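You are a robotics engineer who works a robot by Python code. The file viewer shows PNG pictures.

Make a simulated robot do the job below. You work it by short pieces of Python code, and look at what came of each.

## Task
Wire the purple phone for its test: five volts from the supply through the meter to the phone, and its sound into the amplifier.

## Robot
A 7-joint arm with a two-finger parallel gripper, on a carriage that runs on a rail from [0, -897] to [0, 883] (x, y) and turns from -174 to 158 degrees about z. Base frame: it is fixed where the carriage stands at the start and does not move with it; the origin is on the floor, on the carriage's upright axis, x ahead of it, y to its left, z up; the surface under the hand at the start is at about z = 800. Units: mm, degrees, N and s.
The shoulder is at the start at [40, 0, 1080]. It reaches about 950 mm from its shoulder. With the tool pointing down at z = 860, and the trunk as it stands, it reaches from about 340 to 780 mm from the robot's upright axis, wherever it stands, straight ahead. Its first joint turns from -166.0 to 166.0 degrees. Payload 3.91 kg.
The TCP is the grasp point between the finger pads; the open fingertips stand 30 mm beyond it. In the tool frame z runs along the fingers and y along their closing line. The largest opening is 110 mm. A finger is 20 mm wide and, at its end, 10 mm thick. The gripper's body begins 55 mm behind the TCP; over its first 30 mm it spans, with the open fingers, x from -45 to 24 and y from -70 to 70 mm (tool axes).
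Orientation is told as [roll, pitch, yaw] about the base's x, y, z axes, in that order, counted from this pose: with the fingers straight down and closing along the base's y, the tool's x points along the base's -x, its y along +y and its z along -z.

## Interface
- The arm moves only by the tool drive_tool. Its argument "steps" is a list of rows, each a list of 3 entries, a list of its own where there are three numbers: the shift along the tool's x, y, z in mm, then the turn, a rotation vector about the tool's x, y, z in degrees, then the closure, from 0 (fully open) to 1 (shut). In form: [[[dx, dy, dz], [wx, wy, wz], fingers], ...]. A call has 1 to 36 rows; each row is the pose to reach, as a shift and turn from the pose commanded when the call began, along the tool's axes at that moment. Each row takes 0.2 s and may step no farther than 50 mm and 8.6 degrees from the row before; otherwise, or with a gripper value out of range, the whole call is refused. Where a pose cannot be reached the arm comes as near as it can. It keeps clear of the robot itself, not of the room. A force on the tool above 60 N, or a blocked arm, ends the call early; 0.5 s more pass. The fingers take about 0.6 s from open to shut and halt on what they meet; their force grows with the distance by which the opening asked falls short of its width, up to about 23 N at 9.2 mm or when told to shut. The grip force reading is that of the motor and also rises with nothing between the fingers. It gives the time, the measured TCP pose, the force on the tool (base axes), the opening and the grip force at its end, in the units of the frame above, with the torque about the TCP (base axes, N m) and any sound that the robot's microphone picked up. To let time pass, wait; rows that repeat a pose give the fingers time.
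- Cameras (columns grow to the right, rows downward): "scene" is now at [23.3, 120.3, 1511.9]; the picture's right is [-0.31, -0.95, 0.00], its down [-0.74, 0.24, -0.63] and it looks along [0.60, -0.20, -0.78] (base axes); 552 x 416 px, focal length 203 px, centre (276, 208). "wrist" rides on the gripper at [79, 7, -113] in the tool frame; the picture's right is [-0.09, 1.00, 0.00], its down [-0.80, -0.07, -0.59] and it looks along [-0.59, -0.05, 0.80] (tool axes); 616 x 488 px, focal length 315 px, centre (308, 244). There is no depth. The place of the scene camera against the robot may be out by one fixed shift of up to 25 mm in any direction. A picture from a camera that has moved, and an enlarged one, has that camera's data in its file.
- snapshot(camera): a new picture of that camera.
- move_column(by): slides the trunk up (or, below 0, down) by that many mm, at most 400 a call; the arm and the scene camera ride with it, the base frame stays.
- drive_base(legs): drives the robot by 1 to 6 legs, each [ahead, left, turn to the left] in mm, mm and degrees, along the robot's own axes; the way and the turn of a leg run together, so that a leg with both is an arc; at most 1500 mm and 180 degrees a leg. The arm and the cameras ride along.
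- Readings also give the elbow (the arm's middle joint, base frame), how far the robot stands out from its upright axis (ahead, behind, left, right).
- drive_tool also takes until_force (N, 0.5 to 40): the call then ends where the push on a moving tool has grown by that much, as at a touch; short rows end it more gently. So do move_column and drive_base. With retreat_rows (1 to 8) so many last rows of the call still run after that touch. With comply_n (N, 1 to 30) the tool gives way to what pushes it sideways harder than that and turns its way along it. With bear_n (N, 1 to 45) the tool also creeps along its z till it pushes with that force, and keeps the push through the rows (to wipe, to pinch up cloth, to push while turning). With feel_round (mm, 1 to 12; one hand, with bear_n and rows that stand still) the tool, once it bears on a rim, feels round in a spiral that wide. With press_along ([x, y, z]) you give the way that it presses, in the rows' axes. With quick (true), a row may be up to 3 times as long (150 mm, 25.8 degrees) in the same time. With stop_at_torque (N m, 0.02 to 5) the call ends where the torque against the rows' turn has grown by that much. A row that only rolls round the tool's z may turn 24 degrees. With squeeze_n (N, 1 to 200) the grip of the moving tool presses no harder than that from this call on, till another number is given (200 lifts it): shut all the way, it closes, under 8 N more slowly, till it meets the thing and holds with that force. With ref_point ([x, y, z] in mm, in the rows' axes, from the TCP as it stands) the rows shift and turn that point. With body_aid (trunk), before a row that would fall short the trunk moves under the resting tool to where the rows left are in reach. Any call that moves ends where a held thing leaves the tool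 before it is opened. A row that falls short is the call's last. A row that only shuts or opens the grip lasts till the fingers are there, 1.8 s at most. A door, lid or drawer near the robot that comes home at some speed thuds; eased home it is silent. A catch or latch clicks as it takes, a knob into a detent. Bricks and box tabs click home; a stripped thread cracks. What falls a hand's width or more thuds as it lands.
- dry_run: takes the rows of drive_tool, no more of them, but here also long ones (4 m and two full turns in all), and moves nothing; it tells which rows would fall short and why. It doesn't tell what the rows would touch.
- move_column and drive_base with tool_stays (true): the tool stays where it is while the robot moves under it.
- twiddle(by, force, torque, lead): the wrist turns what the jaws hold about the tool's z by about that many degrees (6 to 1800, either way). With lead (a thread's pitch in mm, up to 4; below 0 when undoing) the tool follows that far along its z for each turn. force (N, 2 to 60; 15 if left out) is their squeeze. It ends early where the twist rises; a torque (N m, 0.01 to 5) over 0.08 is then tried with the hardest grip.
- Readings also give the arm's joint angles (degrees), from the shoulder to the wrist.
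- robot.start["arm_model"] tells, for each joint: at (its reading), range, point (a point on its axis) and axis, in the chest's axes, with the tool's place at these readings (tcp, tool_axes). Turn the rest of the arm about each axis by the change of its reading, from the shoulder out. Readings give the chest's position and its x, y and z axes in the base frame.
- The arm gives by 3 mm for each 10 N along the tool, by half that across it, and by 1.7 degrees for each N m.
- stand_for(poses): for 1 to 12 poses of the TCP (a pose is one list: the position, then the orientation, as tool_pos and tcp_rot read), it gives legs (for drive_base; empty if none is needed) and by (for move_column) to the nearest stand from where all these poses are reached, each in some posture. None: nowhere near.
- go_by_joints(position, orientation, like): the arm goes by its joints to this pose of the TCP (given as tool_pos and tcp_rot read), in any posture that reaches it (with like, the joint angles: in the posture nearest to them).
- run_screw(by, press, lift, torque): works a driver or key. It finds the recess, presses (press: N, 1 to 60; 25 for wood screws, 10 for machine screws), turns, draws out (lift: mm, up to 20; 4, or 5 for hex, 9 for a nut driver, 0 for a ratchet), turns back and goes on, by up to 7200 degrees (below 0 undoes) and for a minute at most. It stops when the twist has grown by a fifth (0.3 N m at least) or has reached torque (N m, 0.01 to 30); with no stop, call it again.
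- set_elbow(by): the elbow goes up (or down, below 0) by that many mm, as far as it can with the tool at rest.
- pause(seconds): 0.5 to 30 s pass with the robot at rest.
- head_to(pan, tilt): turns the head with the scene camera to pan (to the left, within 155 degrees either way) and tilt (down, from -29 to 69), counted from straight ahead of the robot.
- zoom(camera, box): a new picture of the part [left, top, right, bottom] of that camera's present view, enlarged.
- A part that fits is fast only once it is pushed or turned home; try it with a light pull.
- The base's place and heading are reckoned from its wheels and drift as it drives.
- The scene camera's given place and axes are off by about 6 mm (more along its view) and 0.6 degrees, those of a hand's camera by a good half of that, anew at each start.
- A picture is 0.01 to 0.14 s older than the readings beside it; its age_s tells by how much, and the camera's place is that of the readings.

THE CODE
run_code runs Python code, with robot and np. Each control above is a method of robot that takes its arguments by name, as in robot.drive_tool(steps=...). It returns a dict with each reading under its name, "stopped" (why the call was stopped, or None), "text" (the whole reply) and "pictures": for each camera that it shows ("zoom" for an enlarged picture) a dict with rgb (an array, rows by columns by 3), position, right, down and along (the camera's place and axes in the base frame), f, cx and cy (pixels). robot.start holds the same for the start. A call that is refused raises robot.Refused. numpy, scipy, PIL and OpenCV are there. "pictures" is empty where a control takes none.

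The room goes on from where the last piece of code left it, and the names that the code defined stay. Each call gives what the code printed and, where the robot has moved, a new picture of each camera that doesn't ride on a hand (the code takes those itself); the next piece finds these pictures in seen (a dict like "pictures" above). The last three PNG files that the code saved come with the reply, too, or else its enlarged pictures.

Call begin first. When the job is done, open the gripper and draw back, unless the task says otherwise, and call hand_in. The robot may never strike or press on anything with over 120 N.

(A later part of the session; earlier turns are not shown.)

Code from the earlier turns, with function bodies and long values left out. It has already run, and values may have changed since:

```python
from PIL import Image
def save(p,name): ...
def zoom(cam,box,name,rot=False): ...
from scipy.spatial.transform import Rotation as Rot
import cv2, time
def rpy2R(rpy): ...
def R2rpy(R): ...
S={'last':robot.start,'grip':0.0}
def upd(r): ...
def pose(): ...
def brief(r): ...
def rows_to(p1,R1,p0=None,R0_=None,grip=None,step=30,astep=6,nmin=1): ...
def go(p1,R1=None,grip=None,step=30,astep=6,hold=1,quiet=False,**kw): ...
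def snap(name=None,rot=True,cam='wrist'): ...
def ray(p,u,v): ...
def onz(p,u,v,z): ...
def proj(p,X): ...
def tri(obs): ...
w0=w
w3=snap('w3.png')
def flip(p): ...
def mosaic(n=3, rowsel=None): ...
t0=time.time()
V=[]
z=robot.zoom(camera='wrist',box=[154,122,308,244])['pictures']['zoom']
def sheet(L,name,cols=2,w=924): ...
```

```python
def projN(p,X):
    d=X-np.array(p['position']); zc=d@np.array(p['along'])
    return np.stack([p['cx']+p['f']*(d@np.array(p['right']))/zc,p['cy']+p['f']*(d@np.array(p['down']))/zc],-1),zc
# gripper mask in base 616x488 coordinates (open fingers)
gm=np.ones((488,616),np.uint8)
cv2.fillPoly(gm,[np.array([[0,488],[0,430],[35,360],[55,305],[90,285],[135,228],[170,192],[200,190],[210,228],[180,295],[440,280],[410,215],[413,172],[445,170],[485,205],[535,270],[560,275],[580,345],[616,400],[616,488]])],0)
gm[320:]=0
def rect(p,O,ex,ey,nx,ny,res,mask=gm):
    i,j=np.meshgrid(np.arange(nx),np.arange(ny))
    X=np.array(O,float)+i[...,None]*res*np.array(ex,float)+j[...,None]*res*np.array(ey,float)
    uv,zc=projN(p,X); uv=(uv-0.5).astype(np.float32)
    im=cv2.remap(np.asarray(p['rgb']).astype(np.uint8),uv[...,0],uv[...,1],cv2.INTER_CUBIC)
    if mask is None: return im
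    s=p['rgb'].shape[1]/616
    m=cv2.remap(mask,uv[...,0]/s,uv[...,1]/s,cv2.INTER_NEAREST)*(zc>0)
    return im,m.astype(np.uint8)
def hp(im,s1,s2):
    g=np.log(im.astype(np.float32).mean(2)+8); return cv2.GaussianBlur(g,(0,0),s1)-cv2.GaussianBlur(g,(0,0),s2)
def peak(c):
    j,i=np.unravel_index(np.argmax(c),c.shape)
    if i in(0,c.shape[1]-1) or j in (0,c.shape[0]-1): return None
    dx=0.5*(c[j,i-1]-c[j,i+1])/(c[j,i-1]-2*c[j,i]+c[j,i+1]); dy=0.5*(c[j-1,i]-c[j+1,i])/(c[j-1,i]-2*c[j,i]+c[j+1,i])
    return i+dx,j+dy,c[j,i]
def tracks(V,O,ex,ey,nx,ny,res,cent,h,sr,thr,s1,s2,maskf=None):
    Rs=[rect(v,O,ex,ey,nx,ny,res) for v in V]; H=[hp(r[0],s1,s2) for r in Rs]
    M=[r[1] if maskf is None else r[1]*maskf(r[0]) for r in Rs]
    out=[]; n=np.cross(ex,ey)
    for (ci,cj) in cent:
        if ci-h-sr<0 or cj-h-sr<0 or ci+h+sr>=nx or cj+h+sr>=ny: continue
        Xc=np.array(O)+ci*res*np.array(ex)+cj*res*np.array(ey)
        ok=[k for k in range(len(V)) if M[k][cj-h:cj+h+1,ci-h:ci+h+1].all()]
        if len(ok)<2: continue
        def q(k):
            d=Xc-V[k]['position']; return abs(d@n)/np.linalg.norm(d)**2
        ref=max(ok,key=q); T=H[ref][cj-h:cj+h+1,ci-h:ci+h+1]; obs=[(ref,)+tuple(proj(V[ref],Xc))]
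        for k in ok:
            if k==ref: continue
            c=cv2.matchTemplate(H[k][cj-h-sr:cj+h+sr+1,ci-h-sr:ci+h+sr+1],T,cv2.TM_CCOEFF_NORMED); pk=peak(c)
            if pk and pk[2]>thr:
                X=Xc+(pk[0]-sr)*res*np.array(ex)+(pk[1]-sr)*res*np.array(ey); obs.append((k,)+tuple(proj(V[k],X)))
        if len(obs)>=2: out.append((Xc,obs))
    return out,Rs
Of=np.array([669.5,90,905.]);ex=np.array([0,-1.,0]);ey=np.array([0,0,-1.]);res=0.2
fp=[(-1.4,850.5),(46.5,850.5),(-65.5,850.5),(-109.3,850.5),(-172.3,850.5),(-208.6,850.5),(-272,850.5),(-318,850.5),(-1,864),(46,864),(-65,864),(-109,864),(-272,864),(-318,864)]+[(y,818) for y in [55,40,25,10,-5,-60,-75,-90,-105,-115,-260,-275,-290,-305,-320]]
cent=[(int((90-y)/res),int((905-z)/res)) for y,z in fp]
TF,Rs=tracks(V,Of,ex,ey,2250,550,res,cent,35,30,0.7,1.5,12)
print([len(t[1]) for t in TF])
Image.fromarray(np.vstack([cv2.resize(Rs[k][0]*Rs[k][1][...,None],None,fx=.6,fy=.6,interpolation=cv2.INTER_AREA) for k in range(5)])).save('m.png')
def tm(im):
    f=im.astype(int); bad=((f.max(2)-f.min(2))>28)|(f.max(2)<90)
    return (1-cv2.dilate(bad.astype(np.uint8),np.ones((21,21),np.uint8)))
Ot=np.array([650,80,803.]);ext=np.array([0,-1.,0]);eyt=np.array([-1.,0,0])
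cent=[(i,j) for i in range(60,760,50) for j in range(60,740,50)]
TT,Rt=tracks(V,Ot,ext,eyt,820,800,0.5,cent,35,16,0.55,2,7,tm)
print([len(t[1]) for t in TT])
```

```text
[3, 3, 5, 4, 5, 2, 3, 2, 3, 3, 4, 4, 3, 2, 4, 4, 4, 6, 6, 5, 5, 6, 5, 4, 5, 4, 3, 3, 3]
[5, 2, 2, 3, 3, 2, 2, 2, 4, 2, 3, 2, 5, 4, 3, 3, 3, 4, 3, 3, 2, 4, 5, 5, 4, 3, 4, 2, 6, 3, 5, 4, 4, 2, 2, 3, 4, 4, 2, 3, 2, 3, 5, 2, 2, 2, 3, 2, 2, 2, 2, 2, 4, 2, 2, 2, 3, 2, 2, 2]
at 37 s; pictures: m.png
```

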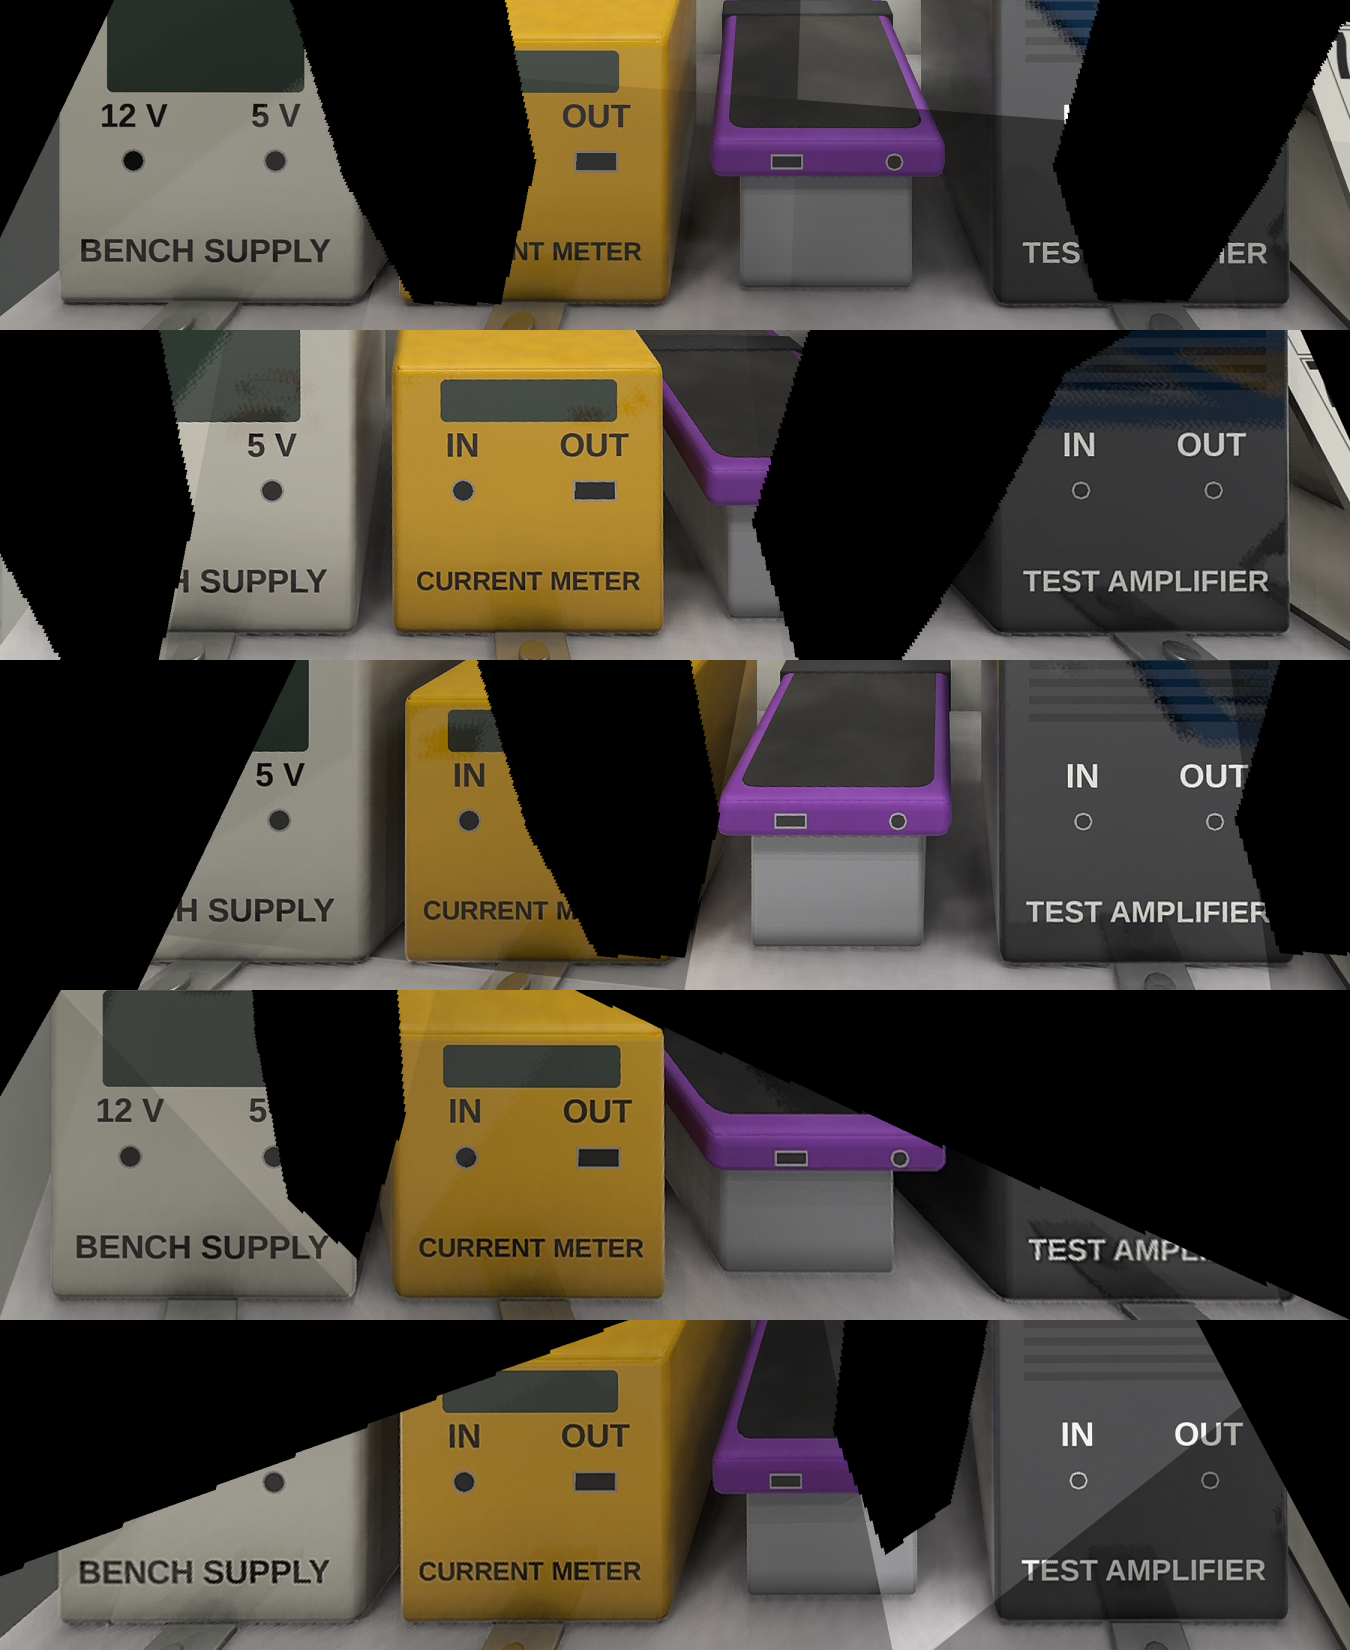

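```python
from scipy.optimize import least_squares
def camR(p):
    R=np.stack([p['right'],p['down'],p['along']],1).astype(float); U,_,Vt=np.linalg.svd(R); return U@Vt
# nominal camera in tool frame
for v in V[:4]:
    p,R=v['tcp']; print(R.T@(v['position']-p), (R.T@camR(v)).T.ravel())
def BA(V,T,opt=(0,0),sp=0.25,sa=0.1,ztab=None):
    nV=len(V); O=np.array([(j,k,u,v) for j,t in enumerate(T) for k,u,v in t[1]]); J=O[:,0].astype(int);K=O[:,1].astype(int)
    Rc=np.array([camR(v) for v in V]);Pc=np.array([v['position'] for v in V],float)
    f=np.array([v['f'] for v in V])[K]; c=np.array([[v['cx'],v['cy']] for v in V])[K]
    m=(O[:,2:]-c)/f[:,None]
    Tp=np.array([v['tcp'][0] for v in V])
    def res(x):
        he=x[:8]; d=x[8:8+6*nV].reshape(nV,6); X=x[8+6*nV:].reshape(-1,3)
        R=Rc@Rot.from_rotvec(he[3:6],degrees=True).as_matrix(); P=Pc+Rc@he[:3]
        dR=Rot.from_rotvec(d[:,3:],degrees=True).as_matrix(); R=dR@R; P=Tp+np.einsum('nij,nj->ni',dR,P-Tp)+d[:,:3]
        q=np.einsum('nji,nj->ni',R[K],X[J]-P[K]); u=q[:,:2]/q[:,2:]
        u=u*(1+he[6]*opt[0]+he[7]*opt[1]*(u**2).sum(1,keepdims=True))
        e=(u-m)*945/0.4
        e=e/np.sqrt(np.sqrt(1+(e**2).sum(1,keepdims=True)/4))
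        pl=(X[len(TF):,2]-np.median(X[len(TF):,2]))/1.0
        pl=pl/np.sqrt(np.sqrt(1+pl**2))
        return np.r_[e.ravel(),(d[:,:3]/sp).ravel(),(d[:,3:]/sa).ravel(),he[:3]/4,he[3:6]/0.6,he[6:]/0.1,pl]
    x0=np.r_[np.zeros(8+6*nV),np.array([t[0] for t in T]).ravel()]
    s=least_squares(res,x0,method='lm',max_nfev=30000)
    e=s.fun[:2*len(O)].reshape(-1,2); C=np.linalg.inv(s.jac.T@s.jac)
    print('he',np.round(s.x[:8],4).tolist(),'\n sd',np.sqrt(np.diag(C))[:8],'cost',s.cost,'med',np.median(np.linalg.norm(e,axis=1))*0.4,'n',len(O))
    return s.x[:8],s.x[8:8+6*nV].reshape(nV,6),s.x[8+6*nV:].reshape(-1,3)
he,dv,X=BA(V,TF+TT)
print(dv); print(X[:len(TF)]); print(np.percentile(X[len(TF):,2],[10,50,90]))
he2,dv2,X2=BA(V,TF+TT,(1,1)); print(X2[:8],np.percentile(X2[len(TF):,2],[10,50,90]))
```

```text
[  76.87    7.12 -113.32] [-0.09  1.   -0.   -0.8  -0.07 -0.59 -0.59 -0.05  0.8 ]
[  77.69    6.4  -113.35] [-0.09  1.    0.   -0.8  -0.07 -0.6  -0.59 -0.06  0.8 ]
[  78.86    5.43 -113.33] [-0.09  1.    0.   -0.8  -0.07 -0.6  -0.59 -0.05  0.8 ]
[  79.27    6.74 -112.06] [-0.09  1.    0.   -0.8  -0.07 -0.6  -0.59 -0.05  0.8 ]
he [0.7421, 0.7207, -3.0911, -0.2649, 0.1801, 0.0785, 0.0, 0.0] 
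 sd [0.18 0.42 0.42 0.05 0.05 0.05 0.1  0.1 ] cost 157.9861047084947 med 0.13390418088477873 n 292
[[-0.14 -0.52  0.02 -0.06 -0.01  0.09]
 [ 0.43 -0.5  -0.55  0.01  0.03 -0.  ]
 [-0.    0.68 -0.09 -0.08  0.05  0.01]
 [-0.27  0.16  0.58  0.04  0.13  0.01]
 [-0.08 -0.34  0.1  -0.    0.03 -0.02]
 [-0.54  0.41 -0.23 -0.    0.09 -0.07]
 [ 0.17 -0.14 -0.31  0.04 -0.13 -0.12]
 [-0.06  0.25  0.22  0.06 -0.03  0.04]
 [-0.13  0.36  0.49  0.12  0.01 -0.02]
 [ 0.33 -0.22  0.16  0.1  -0.08 -0.01]
 [ 0.45 -0.16 -0.05 -0.01 -0.15  0.07]
 [-0.14  0.02 -0.34  0.02  0.04 -0.03]]
[[ 669.02   -0.04  852.97]
 [ 669.04   46.27  852.76]
 [ 668.93  -64.26  852.93]
 [ 668.84 -107.7   853.2 ]
 [ 668.73 -171.03  853.35]
 [ 668.69 -206.31  853.12]
 [ 668.54 -269.91  853.27]
 [ 668.38 -317.52  852.91]
 [ 669.39    0.42  866.18]
 [ 669.36   45.72  865.93]
 [ 669.32  -63.89  866.11]
 [ 669.29 -107.39  866.38]
 [ 668.89 -270.    866.47]
 [ 668.77 -317.81  865.93]
 [ 669.44   55.06  819.54]
 [ 669.43   39.97  819.47]
 [ 669.4    24.89  819.41]
 [ 669.38   11.53  820.09]
 [ 669.35   -3.56  820.08]
 [ 669.3   -58.76  820.1 ]
 [ 669.27  -73.81  820.1 ]
 [ 669.25  -88.85  820.1 ]
 [ 669.23 -103.33  820.2 ]
 [ 669.25 -113.42  820.23]
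 [ 668.97 -257.89  820.35]
 [ 668.93 -272.94  820.39]
 [ 668.84 -287.95  820.48]
 [ 668.79 -302.96  820.53]
 [ 668.75 -317.97  820.58]]
[803.41 803.82 804.63]
he [0.7373, 0.7286, -2.8583, -0.2739, 0.1812, 0.0775, -0.001, -0.0008] 
 sd [0.18 0.42 0.49 0.05 0.05 0.05 0.   0.  ] cost 157.37969495005473 med 0.1287776031804764 n 292
[[ 669.04   -0.02  853.05]
 [ 669.05   46.31  852.86]
 [ 668.98  -64.26  852.98]
 [ 668.9  -107.71  853.26]
 [ 668.78 -171.06  853.4 ]
 [ 668.75 -206.36  853.17]
 [ 668.53 -269.96  853.35]
 [ 668.35 -317.59  853.01]] [803.47 803.87 804.69]
at 37 s; pictures: none, as the robot has not moved
```

```python
HE=he.copy()
def corr(p,d=None):
    q=dict(p); R=camR(p); P=np.array(p['position'])+R@HE[:3]; R=R@Rot.from_rotvec(HE[3:6],degrees=True).as_matrix()
    if d is not None:
        dR=Rot.from_rotvec(d[3:],degrees=True).as_matrix(); R=dR@R; P=p['tcp'][0]+dR@(P-p['tcp'][0])+d[:3]
    q.update(position=P,right=R[:,0],down=R[:,1],along=R[:,2]); return q
VC=[corr(v,d) for v,d in zip(V,dv)]
for i in range(3):
    r=upd(robot.pause(seconds=0.5)); s=snap(); p,R=pose(); print(r['tool_pos'],r['tcp_rot'],s['position'],R.T@(s['position']-p),np.round((R.T@camR(s)).T.ravel(),4).tolist())
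def grid(im,res,a0,b0,sa,sb,step=5):
    # ticks: column value = a0+sa*i*res ; row value = b0+sb*j*res
    im=im.copy(); H,W=im.shape[:2]
    for val in np.arange(np.ceil(min(a0,a0+sa*W*res)/step)*step,max(a0,a0+sa*W*res),step):
        i=int(round((val-a0)/sa/res)); cv2.line(im,(i,0),(i,8),(0,255,255),1); cv2.putText(im,'%d'%val,(i-12,20),0,0.36,(0,255,255),1)
        for vb in np.arange(np.ceil(min(b0,b0+sb*H*res)/step)*step,max(b0,b0+sb*H*res),step):
            j=int(round((vb-b0)/sb/res)); cv2.circle(im,(i,j),1,(0,160,255),-1)
    for val in np.arange(np.ceil(min(b0,b0+sb*H*res)/step)*step,max(b0,b0+sb*H*res),step):
        j=int(round((val-b0)/sb/res)); cv2.line(im,(0,j),(8,j),(0,255,255),1); cv2.putText(im,'%d'%val,(10,j+4),0,0.36,(0,255,255),1)
    return im
def front(p,y,z,x=669,hw=12,hh=10,res=0.08):
    return grid(rect(p,[x,y+hw,z+hh],[0,-1,0],[0,0,-1],int(2*hw/res),int(2*hh/res),res,None),res,y+hw,z+hh,-1,-1)
def top(p,x,y,z,hx=15,hy=30,res=0.1):
    return grid(rect(p,[x+hx,y+hy,z],[0,-1,0],[-1,0,0],int(2*hy/res),int(2*hx/res),res,None),res,y+hy,x+hx,-1,-1)
def tile(L,cols,name):
    L=list(L)
    while len(L)%cols: L.append(L[0]*0)
    Image.fromarray(np.vstack([np.hstack(L[i:i+cols]) for i in range(0,len(L),cols)])).save(name)
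tile([front(VC[k],y,853,x) for k,y,x in [(1,0,669),(1,-64,668.9),(1,-108,668.85),(2,-171,668.7),(2,-206,668.7),(2,-270,668.5)]],3,'m.png')
tile([top(VC[k],x,y,z) for (x,y,z,ks) in [(490,35,810,(5,6)),(530,32,810,(5,6))] for k in ks],2,'m2.png')
tile([top(VC[k],x,y,z) for (x,y,z,ks) in [(412,-146,810,(7,9,10)),(454,-150,810,(7,9,10))] for k in ks],3,'m3.png')
```

```text
[369.8, -39.7, 921.0] [0.0, 5.1, 0.2] [ 300.9  -33.3 1040.1] [  79.19    6.64 -112.51] [-0.089, 0.996, 0.0015, -0.8009, -0.0707, -0.5946, -0.5922, -0.0541, 0.804]
[369.9, -39.7, 921.0] [0.0, 5.1, 0.2] [ 300.9  -33.3 1040. ] [  79.28    6.64 -112.4 ] [-0.089, 0.996, 0.0015, -0.8009, -0.0707, -0.5946, -0.5921, -0.0541, 0.804]
[369.9, -39.8, 921.0] [0.0, 5.1, 0.2] [ 300.9  -33.3 1040. ] [  79.28    6.74 -112.4 ] [-0.0891, 0.996, 0.0015, -0.8009, -0.0707, -0.5946, -0.5921, -0.0541, 0.804]
at 39 s; pictures: scene, m.png, m2.png, m3.png
```

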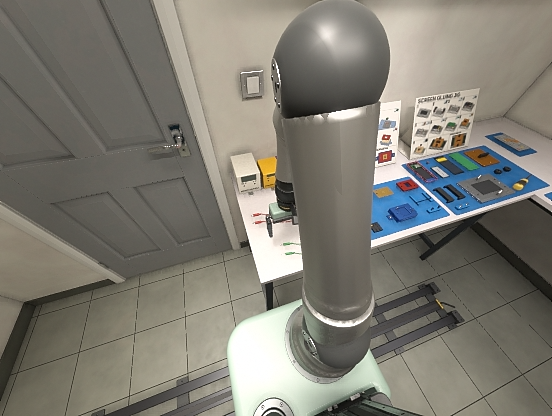

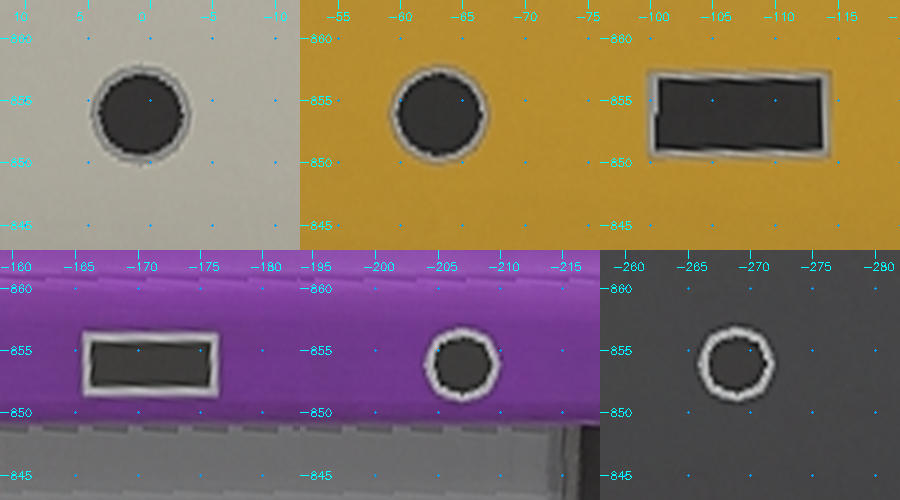

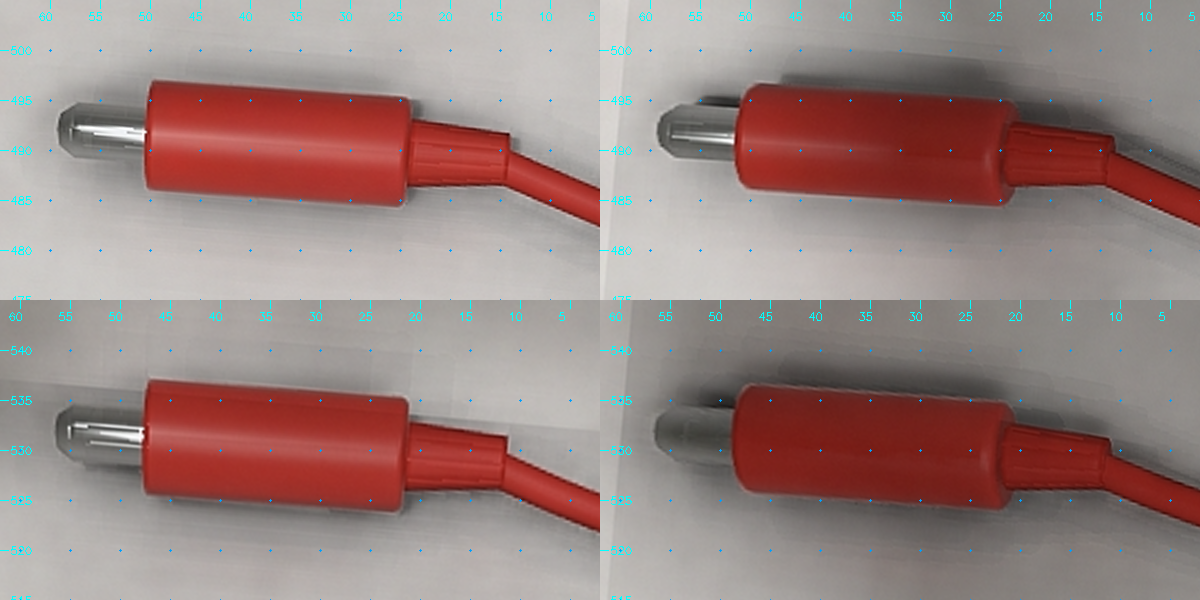

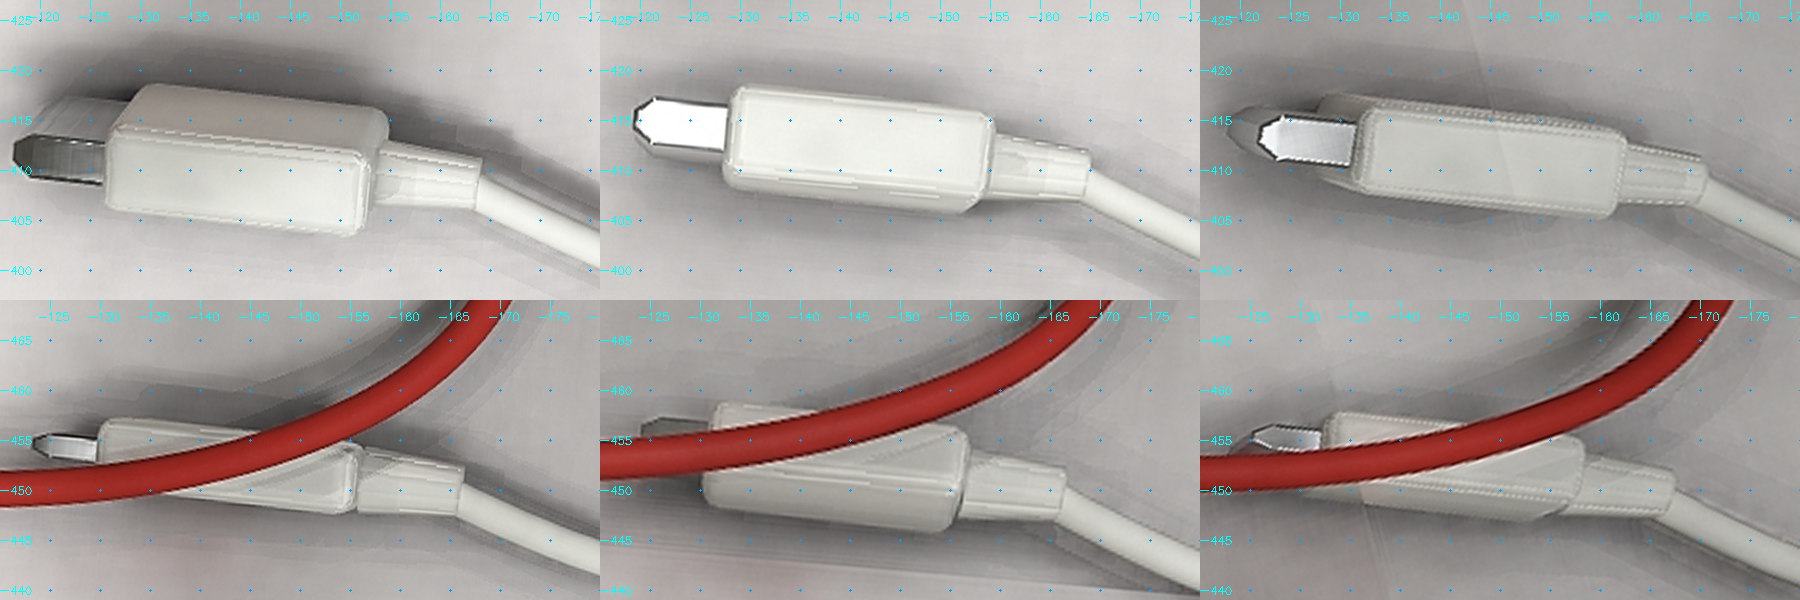

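```python
r=go([520,-240,960],[0,-30,0]); upd(robot.pause(seconds=0.5))
va=corr(mosaic(2))
ims=[grid(rect(v,[668.7,90,950],[0,-1,0],[0,0,-1],1500,520,0.3,None),0.3,90,950,-1,-1,10) for v in (va,corr(w0),corr(w3))]
tile(ims,1,'m.png')
tile([top(VC[k],x,y,z) for (x,y,z,ks) in [(324,-40,808.3,(8,11)),(363,-43,808.3,(8,11))] for k in ks],2,'m2.png')
```

```text
t 41.0 pos [518.7, -242.5, 959.9] rot [-0.1, -29.9, -0.2] F [-0.6, -0.5, 0.7] M [0.01, -0.01, 0.02] open 109.9 ff 0.0 stop None
    ["joints allow a turn about the tool's z of: [270.0, -200.0]"]
at 41 s; pictures: scene, m.png, m2.png
```

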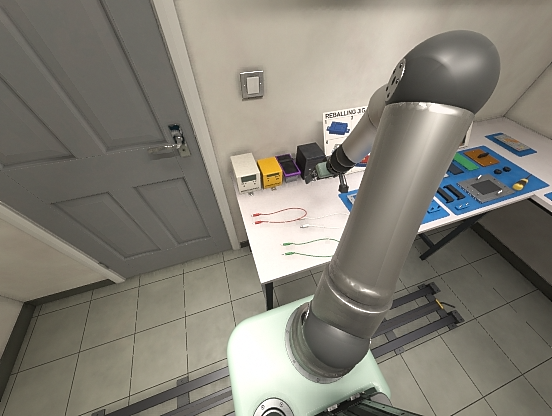

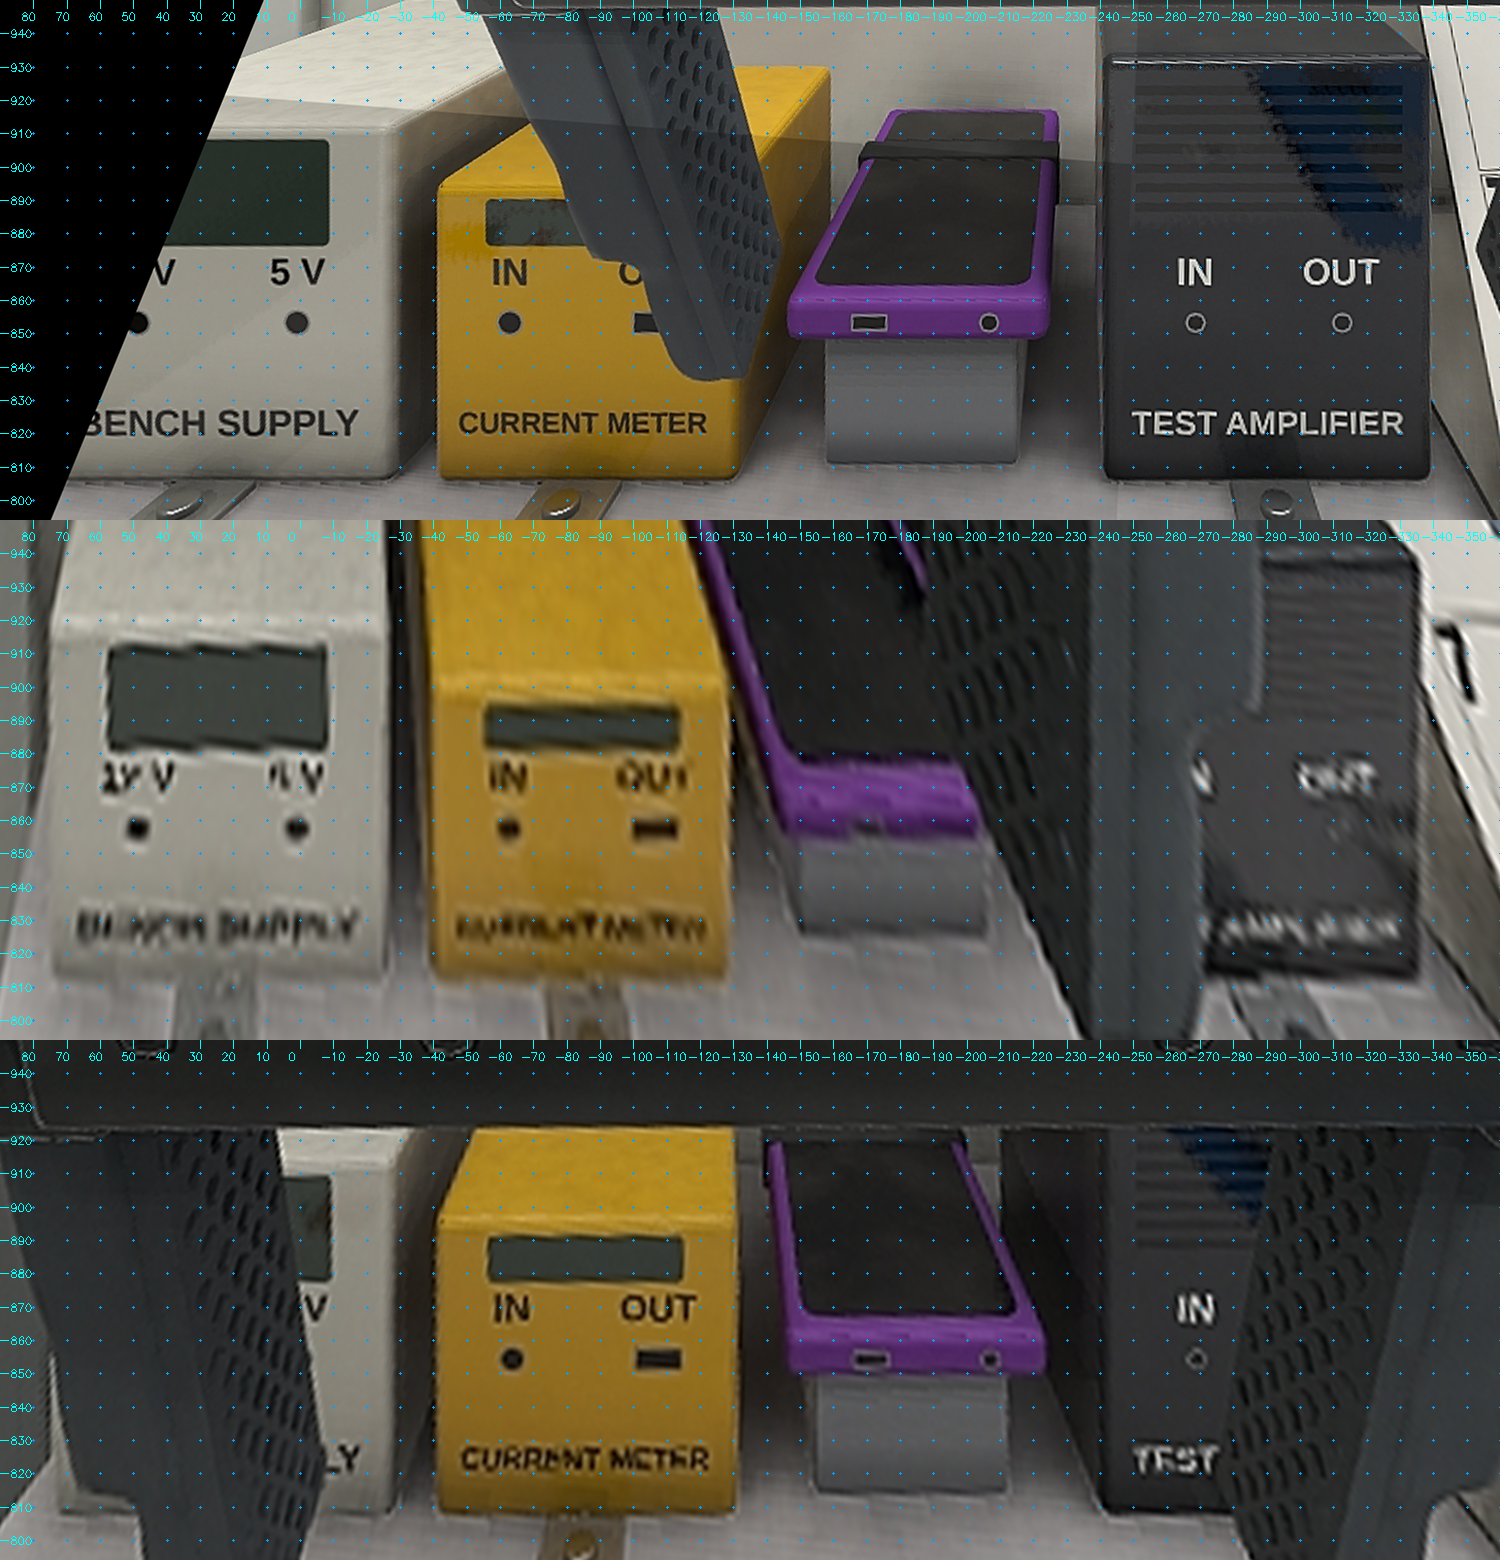

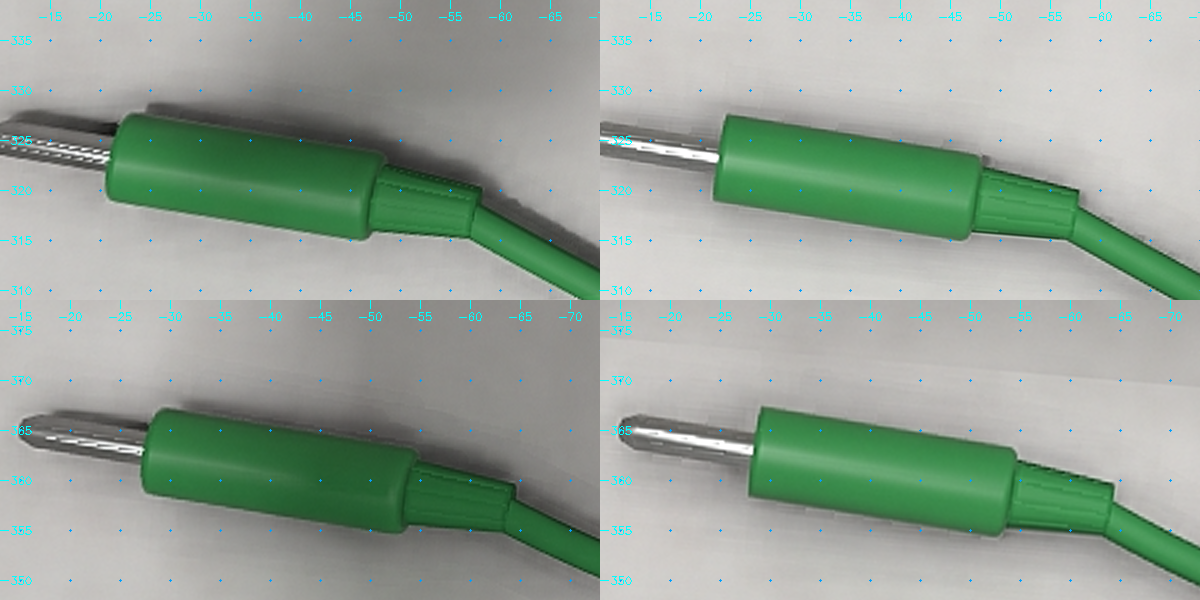

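```python
CAMP=np.array([79.25,6.68,-112.43]); 
def settle(q=True):
    r=upd(robot.pause(seconds=0.5))
    if not q: brief(r)
    return r
def goto(p,R=None,grip=None,tol=0.5,n=2,**kw):
    r=go(p,R,grip,quiet=True,**kw)
    if r['stopped']: brief(r); return r
    r=settle()
    for i in range(n):
        pc,Rc=pose(); RR=Rc if R is None else (rpy2R(R) if np.shape(R)==(3,) else R)
        if np.linalg.norm(pc-p)<tol and np.degrees(Rot.from_matrix(Rc.T@RR).magnitude())<0.35: break
        go(p,R,quiet=True); r=settle()
    brief(r); return r
def cl(op): return float(np.clip(1-op/110,0,1))
def zoomat(X,size=104,name=None):
    s=corr(snap()); u,v=proj(s,X); h=size*488/616
    l=np.clip(u-size/2,0,616-size); t=np.clip(v-h/2,0,488-h)
    z=robot.zoom(camera='wrist',box=[float(l),float(t),float(l+size),float(t+h)])['pictures']['zoom']; z=corr(z); z['tcp']=pose()
    if name: save(flip(z),name)
    return z
TAB=803.8
def grasp_pose(front,yaw,back,pitch,zax,clear=1.0):
    d=np.array([np.cos(np.radians(yaw)),np.sin(np.radians(yaw)),0]); G=np.array([front[0],front[1],zax])-back*d
    R=rpy2R([0,pitch,yaw]); a=np.radians(abs(pitch)); h=TAB+clear+30*np.cos(a)+10*np.sin(a)
    zt=(h-zax)/np.cos(a); return G-zt*R[:,2],R,zt
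P,Rg,zt=grasp_pose((531.3,47.6),86.3,14.5,-5,809.3); print(P,zt)
go([500,-60,950],[0,-10,20],quiet=True)
goto(P+[0,0,40],Rg,grip=cl(28))
za=zoomat([530.5,38,809.3],140,'z1.png'); save(flip(snap()),'w.png')
Image.fromarray(top(za,530,35,809.3)).save('m.png')
```

```text
[530.22  30.84 835.56] 26.357697366314113
t 48.7 pos [530.7, 30.8, 876.6] rot [0.4, -5.0, 86.0] F [0.8, 0.1, -1.0] M [-0.01, -0.02, 0.0] open 27.7 ff 0.1 stop None
    ['mean force: [0.04, -0.19, -0.08]']
at 49 s; pictures: scene, z1.png, w.png, m.png
```

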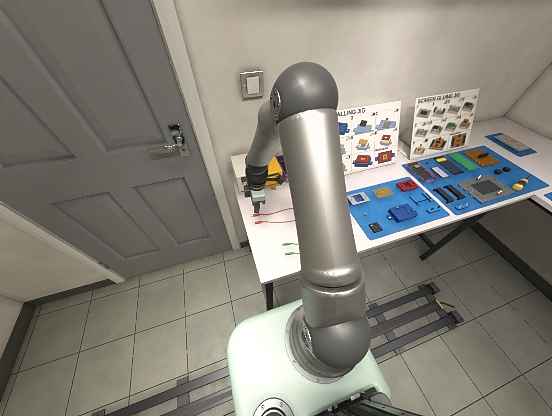

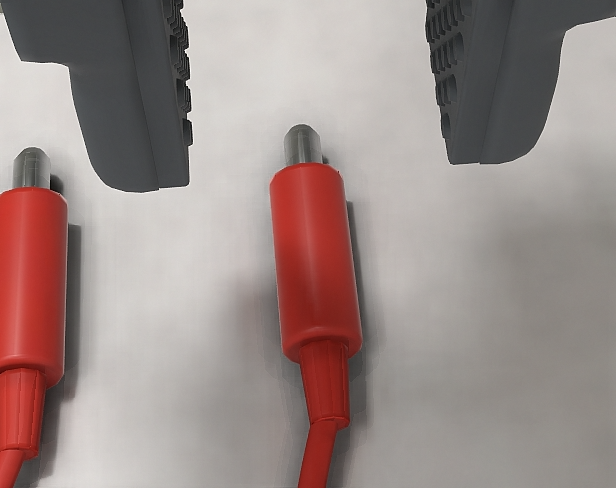

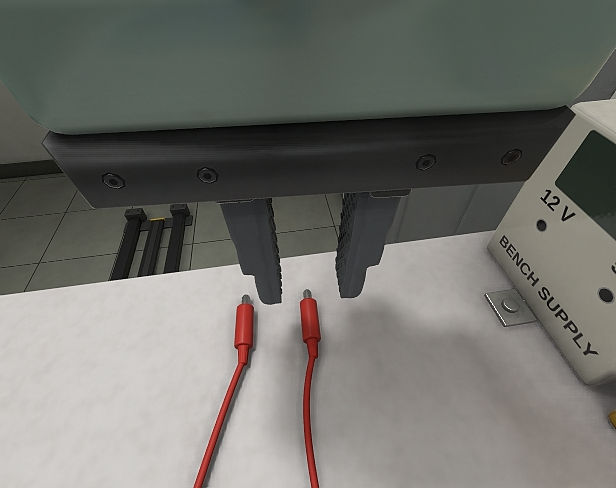

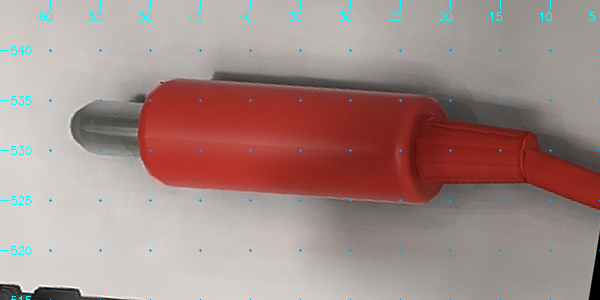

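```python
goto(P+[0,0,8],Rg)
r=go(P+[0,0,-4],Rg,step=1,until_force=2.0)
settle(False)
za=zoomat([530.5,38,809.3],140,'z1.png')
```

```text
t 52.3 pos [529.1, 32.2, 844.8] rot [0.0, -4.9, 86.5] F [-0.8, 0.7, -0.8] M [0.02, 0.01, 0.05] open 27.7 ff 0.0 stop None
    ['mean force: [-0.08, 0.09, -0.14]']
t 55.5 pos [530.1, 28.6, 832.3] rot [0.0, -4.9, 86.5] F [0.6, -0.3, 0.4] M [0.02, 0.02, -0.02] open 27.7 ff 0.0 stop None
    ["joints allow a turn about the tool's z of: [310.0, -140.0]"]
t 56.0 pos [530.0, 28.6, 832.2] rot [0.0, -4.9, 86.5] F [0.3, 0.1, -0.5] M [-0.03, 0.01, -0.02] open 27.7 ff 0.1 stop None
    ['mean force: [0.23, -0.19, 0.04]']
at 56 s; pictures: scene, z1.png
```

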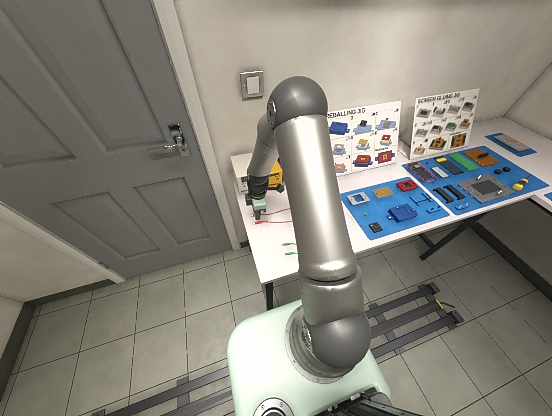

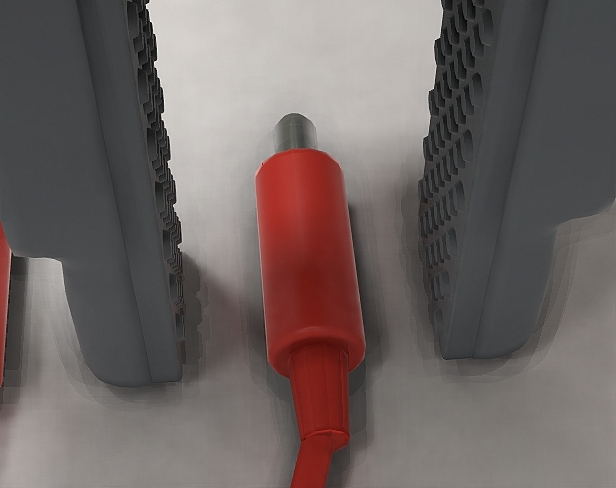

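```python
p,R=pose(); print(p,R.T@(snap()['position']-p))
a=top(za,530,35,809.3); b=top(VC[6],530,35,809.3); c=top(VC[5],530,35,809.3)
def toolview(z,zt,hx=30,hy=20,res=0.1,x0=-5):
    # rectified on the tool plane z=zt; up = forward (-x tool), left = +y tool ; uses fixed camera-in-tool
    q=intool(z)
    return grid(rect(q,[x0-hx,hy,zt],[0,-1,0],[1,0,0],int(2*hy/res),int(2*hx/res),res,None),res,hy,x0-hx,-1,1)
CAMR=np.array([-0.089,0.996,0.0015,-0.8009,-0.0707,-0.5946,-0.5921,-0.0541,0.804]).reshape(3,3)
def intool(z):
    q=dict(z); q.update(position=CAMP,right=CAMR[0],down=CAMR[1],along=CAMR[2]); return corr(q)
tile([a,b,c],1,'m.png')
tile([toolview(za,30),toolview(za,23)],2,'m2.png')
```

```text
[530.   28.6 832.2] [  76.95    7.44 -112.99]
at 56 s; pictures: m.png, m2.png
```

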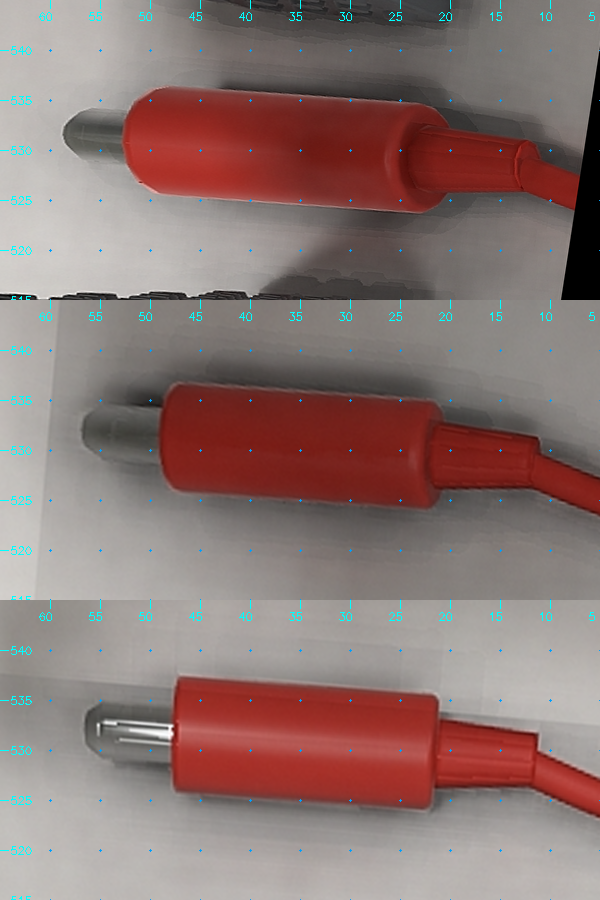

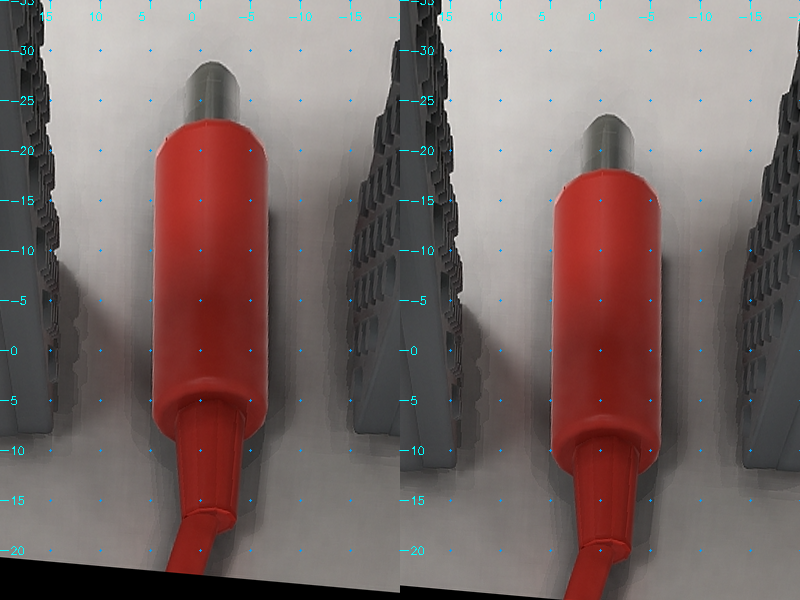

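```python
A=np.array([v['tcp'][1].T@(v['position']-v['tcp'][0]) for v in V]); print(A.mean(0),A.std(0))
Rm=Rot.from_matrix([v['tcp'][1].T@camR(v) for v in V]); print(np.round(Rm.mean().as_matrix().T,4).tolist(), (Rm*Rm.mean().inv()).as_rotvec(degrees=True).std(0))
CAMP=np.array([78.8,6.9,-113.0]); CAMR=np.array([[-0.0879,0.9961,0],[-0.8006,-0.0706,-0.5951],[-0.5928,-0.0523,0.8037]]); U,_,Vt=np.linalg.svd(CAMR); CAMR=U@Vt
def campose(s=None):
    if s is None: s=snap()
    R=camR(s)@CAMR; return np.array(s['position'])-R@CAMP,R
def pose(): return campose()
def show():
    p,R=pose(); print('   cam-TCP',p,R2rpy(R))
show()
for i in range(2):
    r=upd(robot.drive_tool(steps=[[[0,0,0.5*k],[0,0,0],S['grip']] for k in range(1,5)],until_force=2.0)); brief(r); settle(False); show()
    if r['stopped']: break
```

```text
[  78.71    6.43 -112.68] [0.96 0.5  0.75]
[[-0.0893, 0.996, 0.0008], [-0.8007, -0.0713, -0.5949], [-0.5924, -0.0538, 0.8038]] [0.08 0.07 0.06]
   cam-TCP [529.61  30.39 832.28] [-0.03 -4.85 86.51]
t 57.4 pos [529.3, 29.8, 829.7] rot [0.0, -4.9, 86.5] F [0.3, 0.0, -0.1] M [0.02, 0.01, 0.02] open 27.7 ff 0.1 stop stopped in row 4: the force on the tool changed by as much as was asked; the commanded pose now lies on the row's line, as far along as the tool got
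    ["joints allow a turn about the tool's z of: [310.0, -140.0]", "stopped in row 4: the force on the tool changed by as much as was asked; the commanded pose now lies on the row's line, as far along as the tool got"]
t 57.9 pos [529.3, 29.8, 829.7] rot [0.0, -4.9, 86.5] F [-0.3, 0.2, -0.2] M [0.03, -0.01, -0.03] open 27.7 ff 0.0 stop None
    ['mean force: [-0.2, -0.01, 0.29]']
   cam-TCP [529.89  29.1  830.97] [-0.05 -4.65 86.47]
at 58 s; pictures: scene
```

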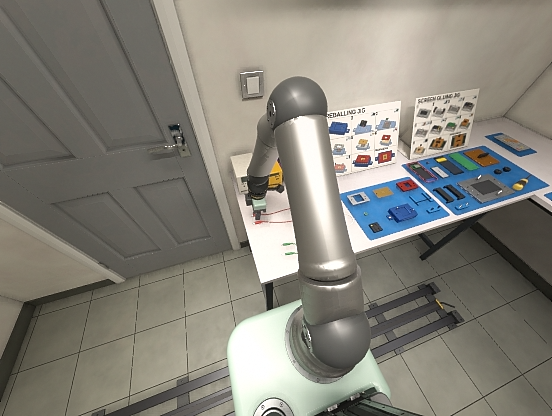

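```python
def rel(d,w=(0,0,0),grip=None,n=1,hold=2,q=False,**kw):
    # shift d in base axes, relative to the commanded pose
    if grip is not None: S['grip']=grip
    R=rpy2R(S['last']['tcp_rot']); dt=R.T@np.array(d,float); wt=R.T@np.array(w,float)
    rows=[[(dt*k/n).tolist(),(wt*k/n).tolist(),S['grip']] for k in range(1,n+1)]; rows+=[rows[-1]]*hold
    r=upd(robot.drive_tool(steps=rows,**kw))
    if not q: brief(r); show()
    return r
def brief(r):
    ex=[l for l in r['text'].split('\n') if not any(l.startswith(k) for k in ['t:','tool_pos','tcp_rot','force:','moment','opening','finger_force','joint angles','elbow','trunk travel','robot x','stands out','chest','head pan','joints allow','stopped in'])]
    print('t',r.get('t'),'pos',r['tool_pos'],r['tcp_rot'],'F',r['force'],'open',r['opening'],'ff',r['finger_force'],'stop',(r['stopped'] or '')[:90],ex)
rel([0,0,-1],hold=4)
rel([0,0,1],hold=4)
za=zoomat([530.5,38,809.3],140,'z1.png')
```

```text
t 58.9 pos [529.3, 29.8, 829.6] [0.1, -4.9, 86.5] F [0.2, 0.4, 2.4] open 27.7 ff 0.3 stop  ['mean force: [-0.12, 0.27, 2.34]']
   cam-TCP [529.91  29.17 831.03] [-0.01 -4.63 86.47]
t 60.0 pos [529.3, 29.8, 829.7] [0.0, -4.9, 86.5] F [0.1, -0.6, -0.8] open 27.7 ff 0.0 stop  ['mean force: [0.35, -0.07, 0.22]']
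   cam-TCP [529.89  29.1  830.97] [-0.05 -4.65 86.47]
at 60 s; pictures: scene, z1.png
```

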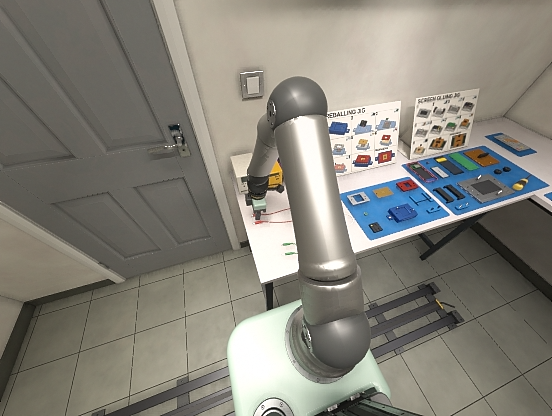

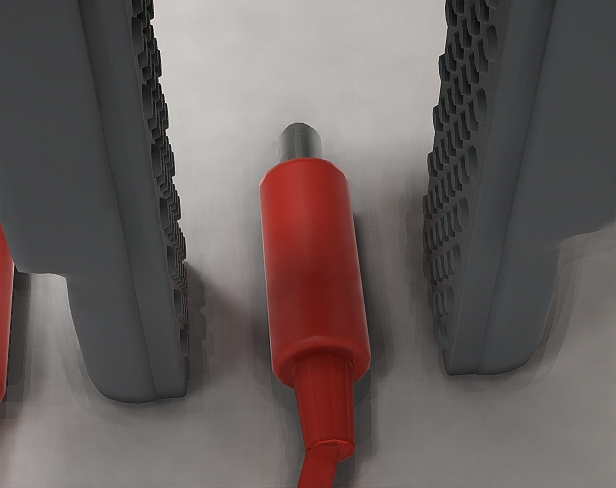

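```python
rel([0.5,0.5,0.8])
S['grip']=cl(14); rel([0,0,0],hold=1)
r=rel([0,0,0],grip=1.0,hold=3)
zb=zoomat([530.5,38,809.3],140)
p,R=pose(); zt=(p[2]-809.3)/np.cos(np.radians(5)); print(zt)
rel([0,0,20],n=4)
zc=zoomat(np.array([530.5,38,829.3]),140,'z1.png')
tile([toolview(zb,22),toolview(zc,22)],2,'m2.png')
```

```text
t 60.7 pos [530.6, 31.7, 830.4] [0.0, -4.9, 86.5] F [-0.3, 0.0, 0.7] open 27.7 ff 0.0 stop  ['mean force: [-0.05, 0.08, 0.17]']
   cam-TCP [529.94  30.92 830.2 ] [-0.07 -4.87 86.53]
t 61.5 pos [530.5, 31.7, 830.4] [-0.1, -4.9, 86.1] F [-0.6, 0.2, -0.2] open 13.5 ff 0.2 stop  ['mean force: [0.11, 0.01, 0.01]']
   cam-TCP [530.51  31.28 830.44] [-0.1  -4.76 85.93]
t 62.7 pos [530.5, 31.7, 830.4] [-0.1, -4.9, 86.1] F [0.2, 0.5, 0.0] open 9.9 ff 22.8 stop  ['mean force: [-0.05, 0.01, -0.24]']
   cam-TCP [530.5   31.27 830.43] [-0.1  -4.76 85.94]
21.214676237967154
t 64.0 pos [530.8, 30.9, 851.0] [-0.1, -4.9, 86.1] F [0.2, -0.2, -0.3] open 9.9 ff 23.0 stop  ['mean force: [-0.21, 0.64, -0.14]']
   cam-TCP [530.14  29.91 851.93] [-0.16 -4.88 86.  ]
at 64 s; pictures: scene, z1.png, m2.png
```

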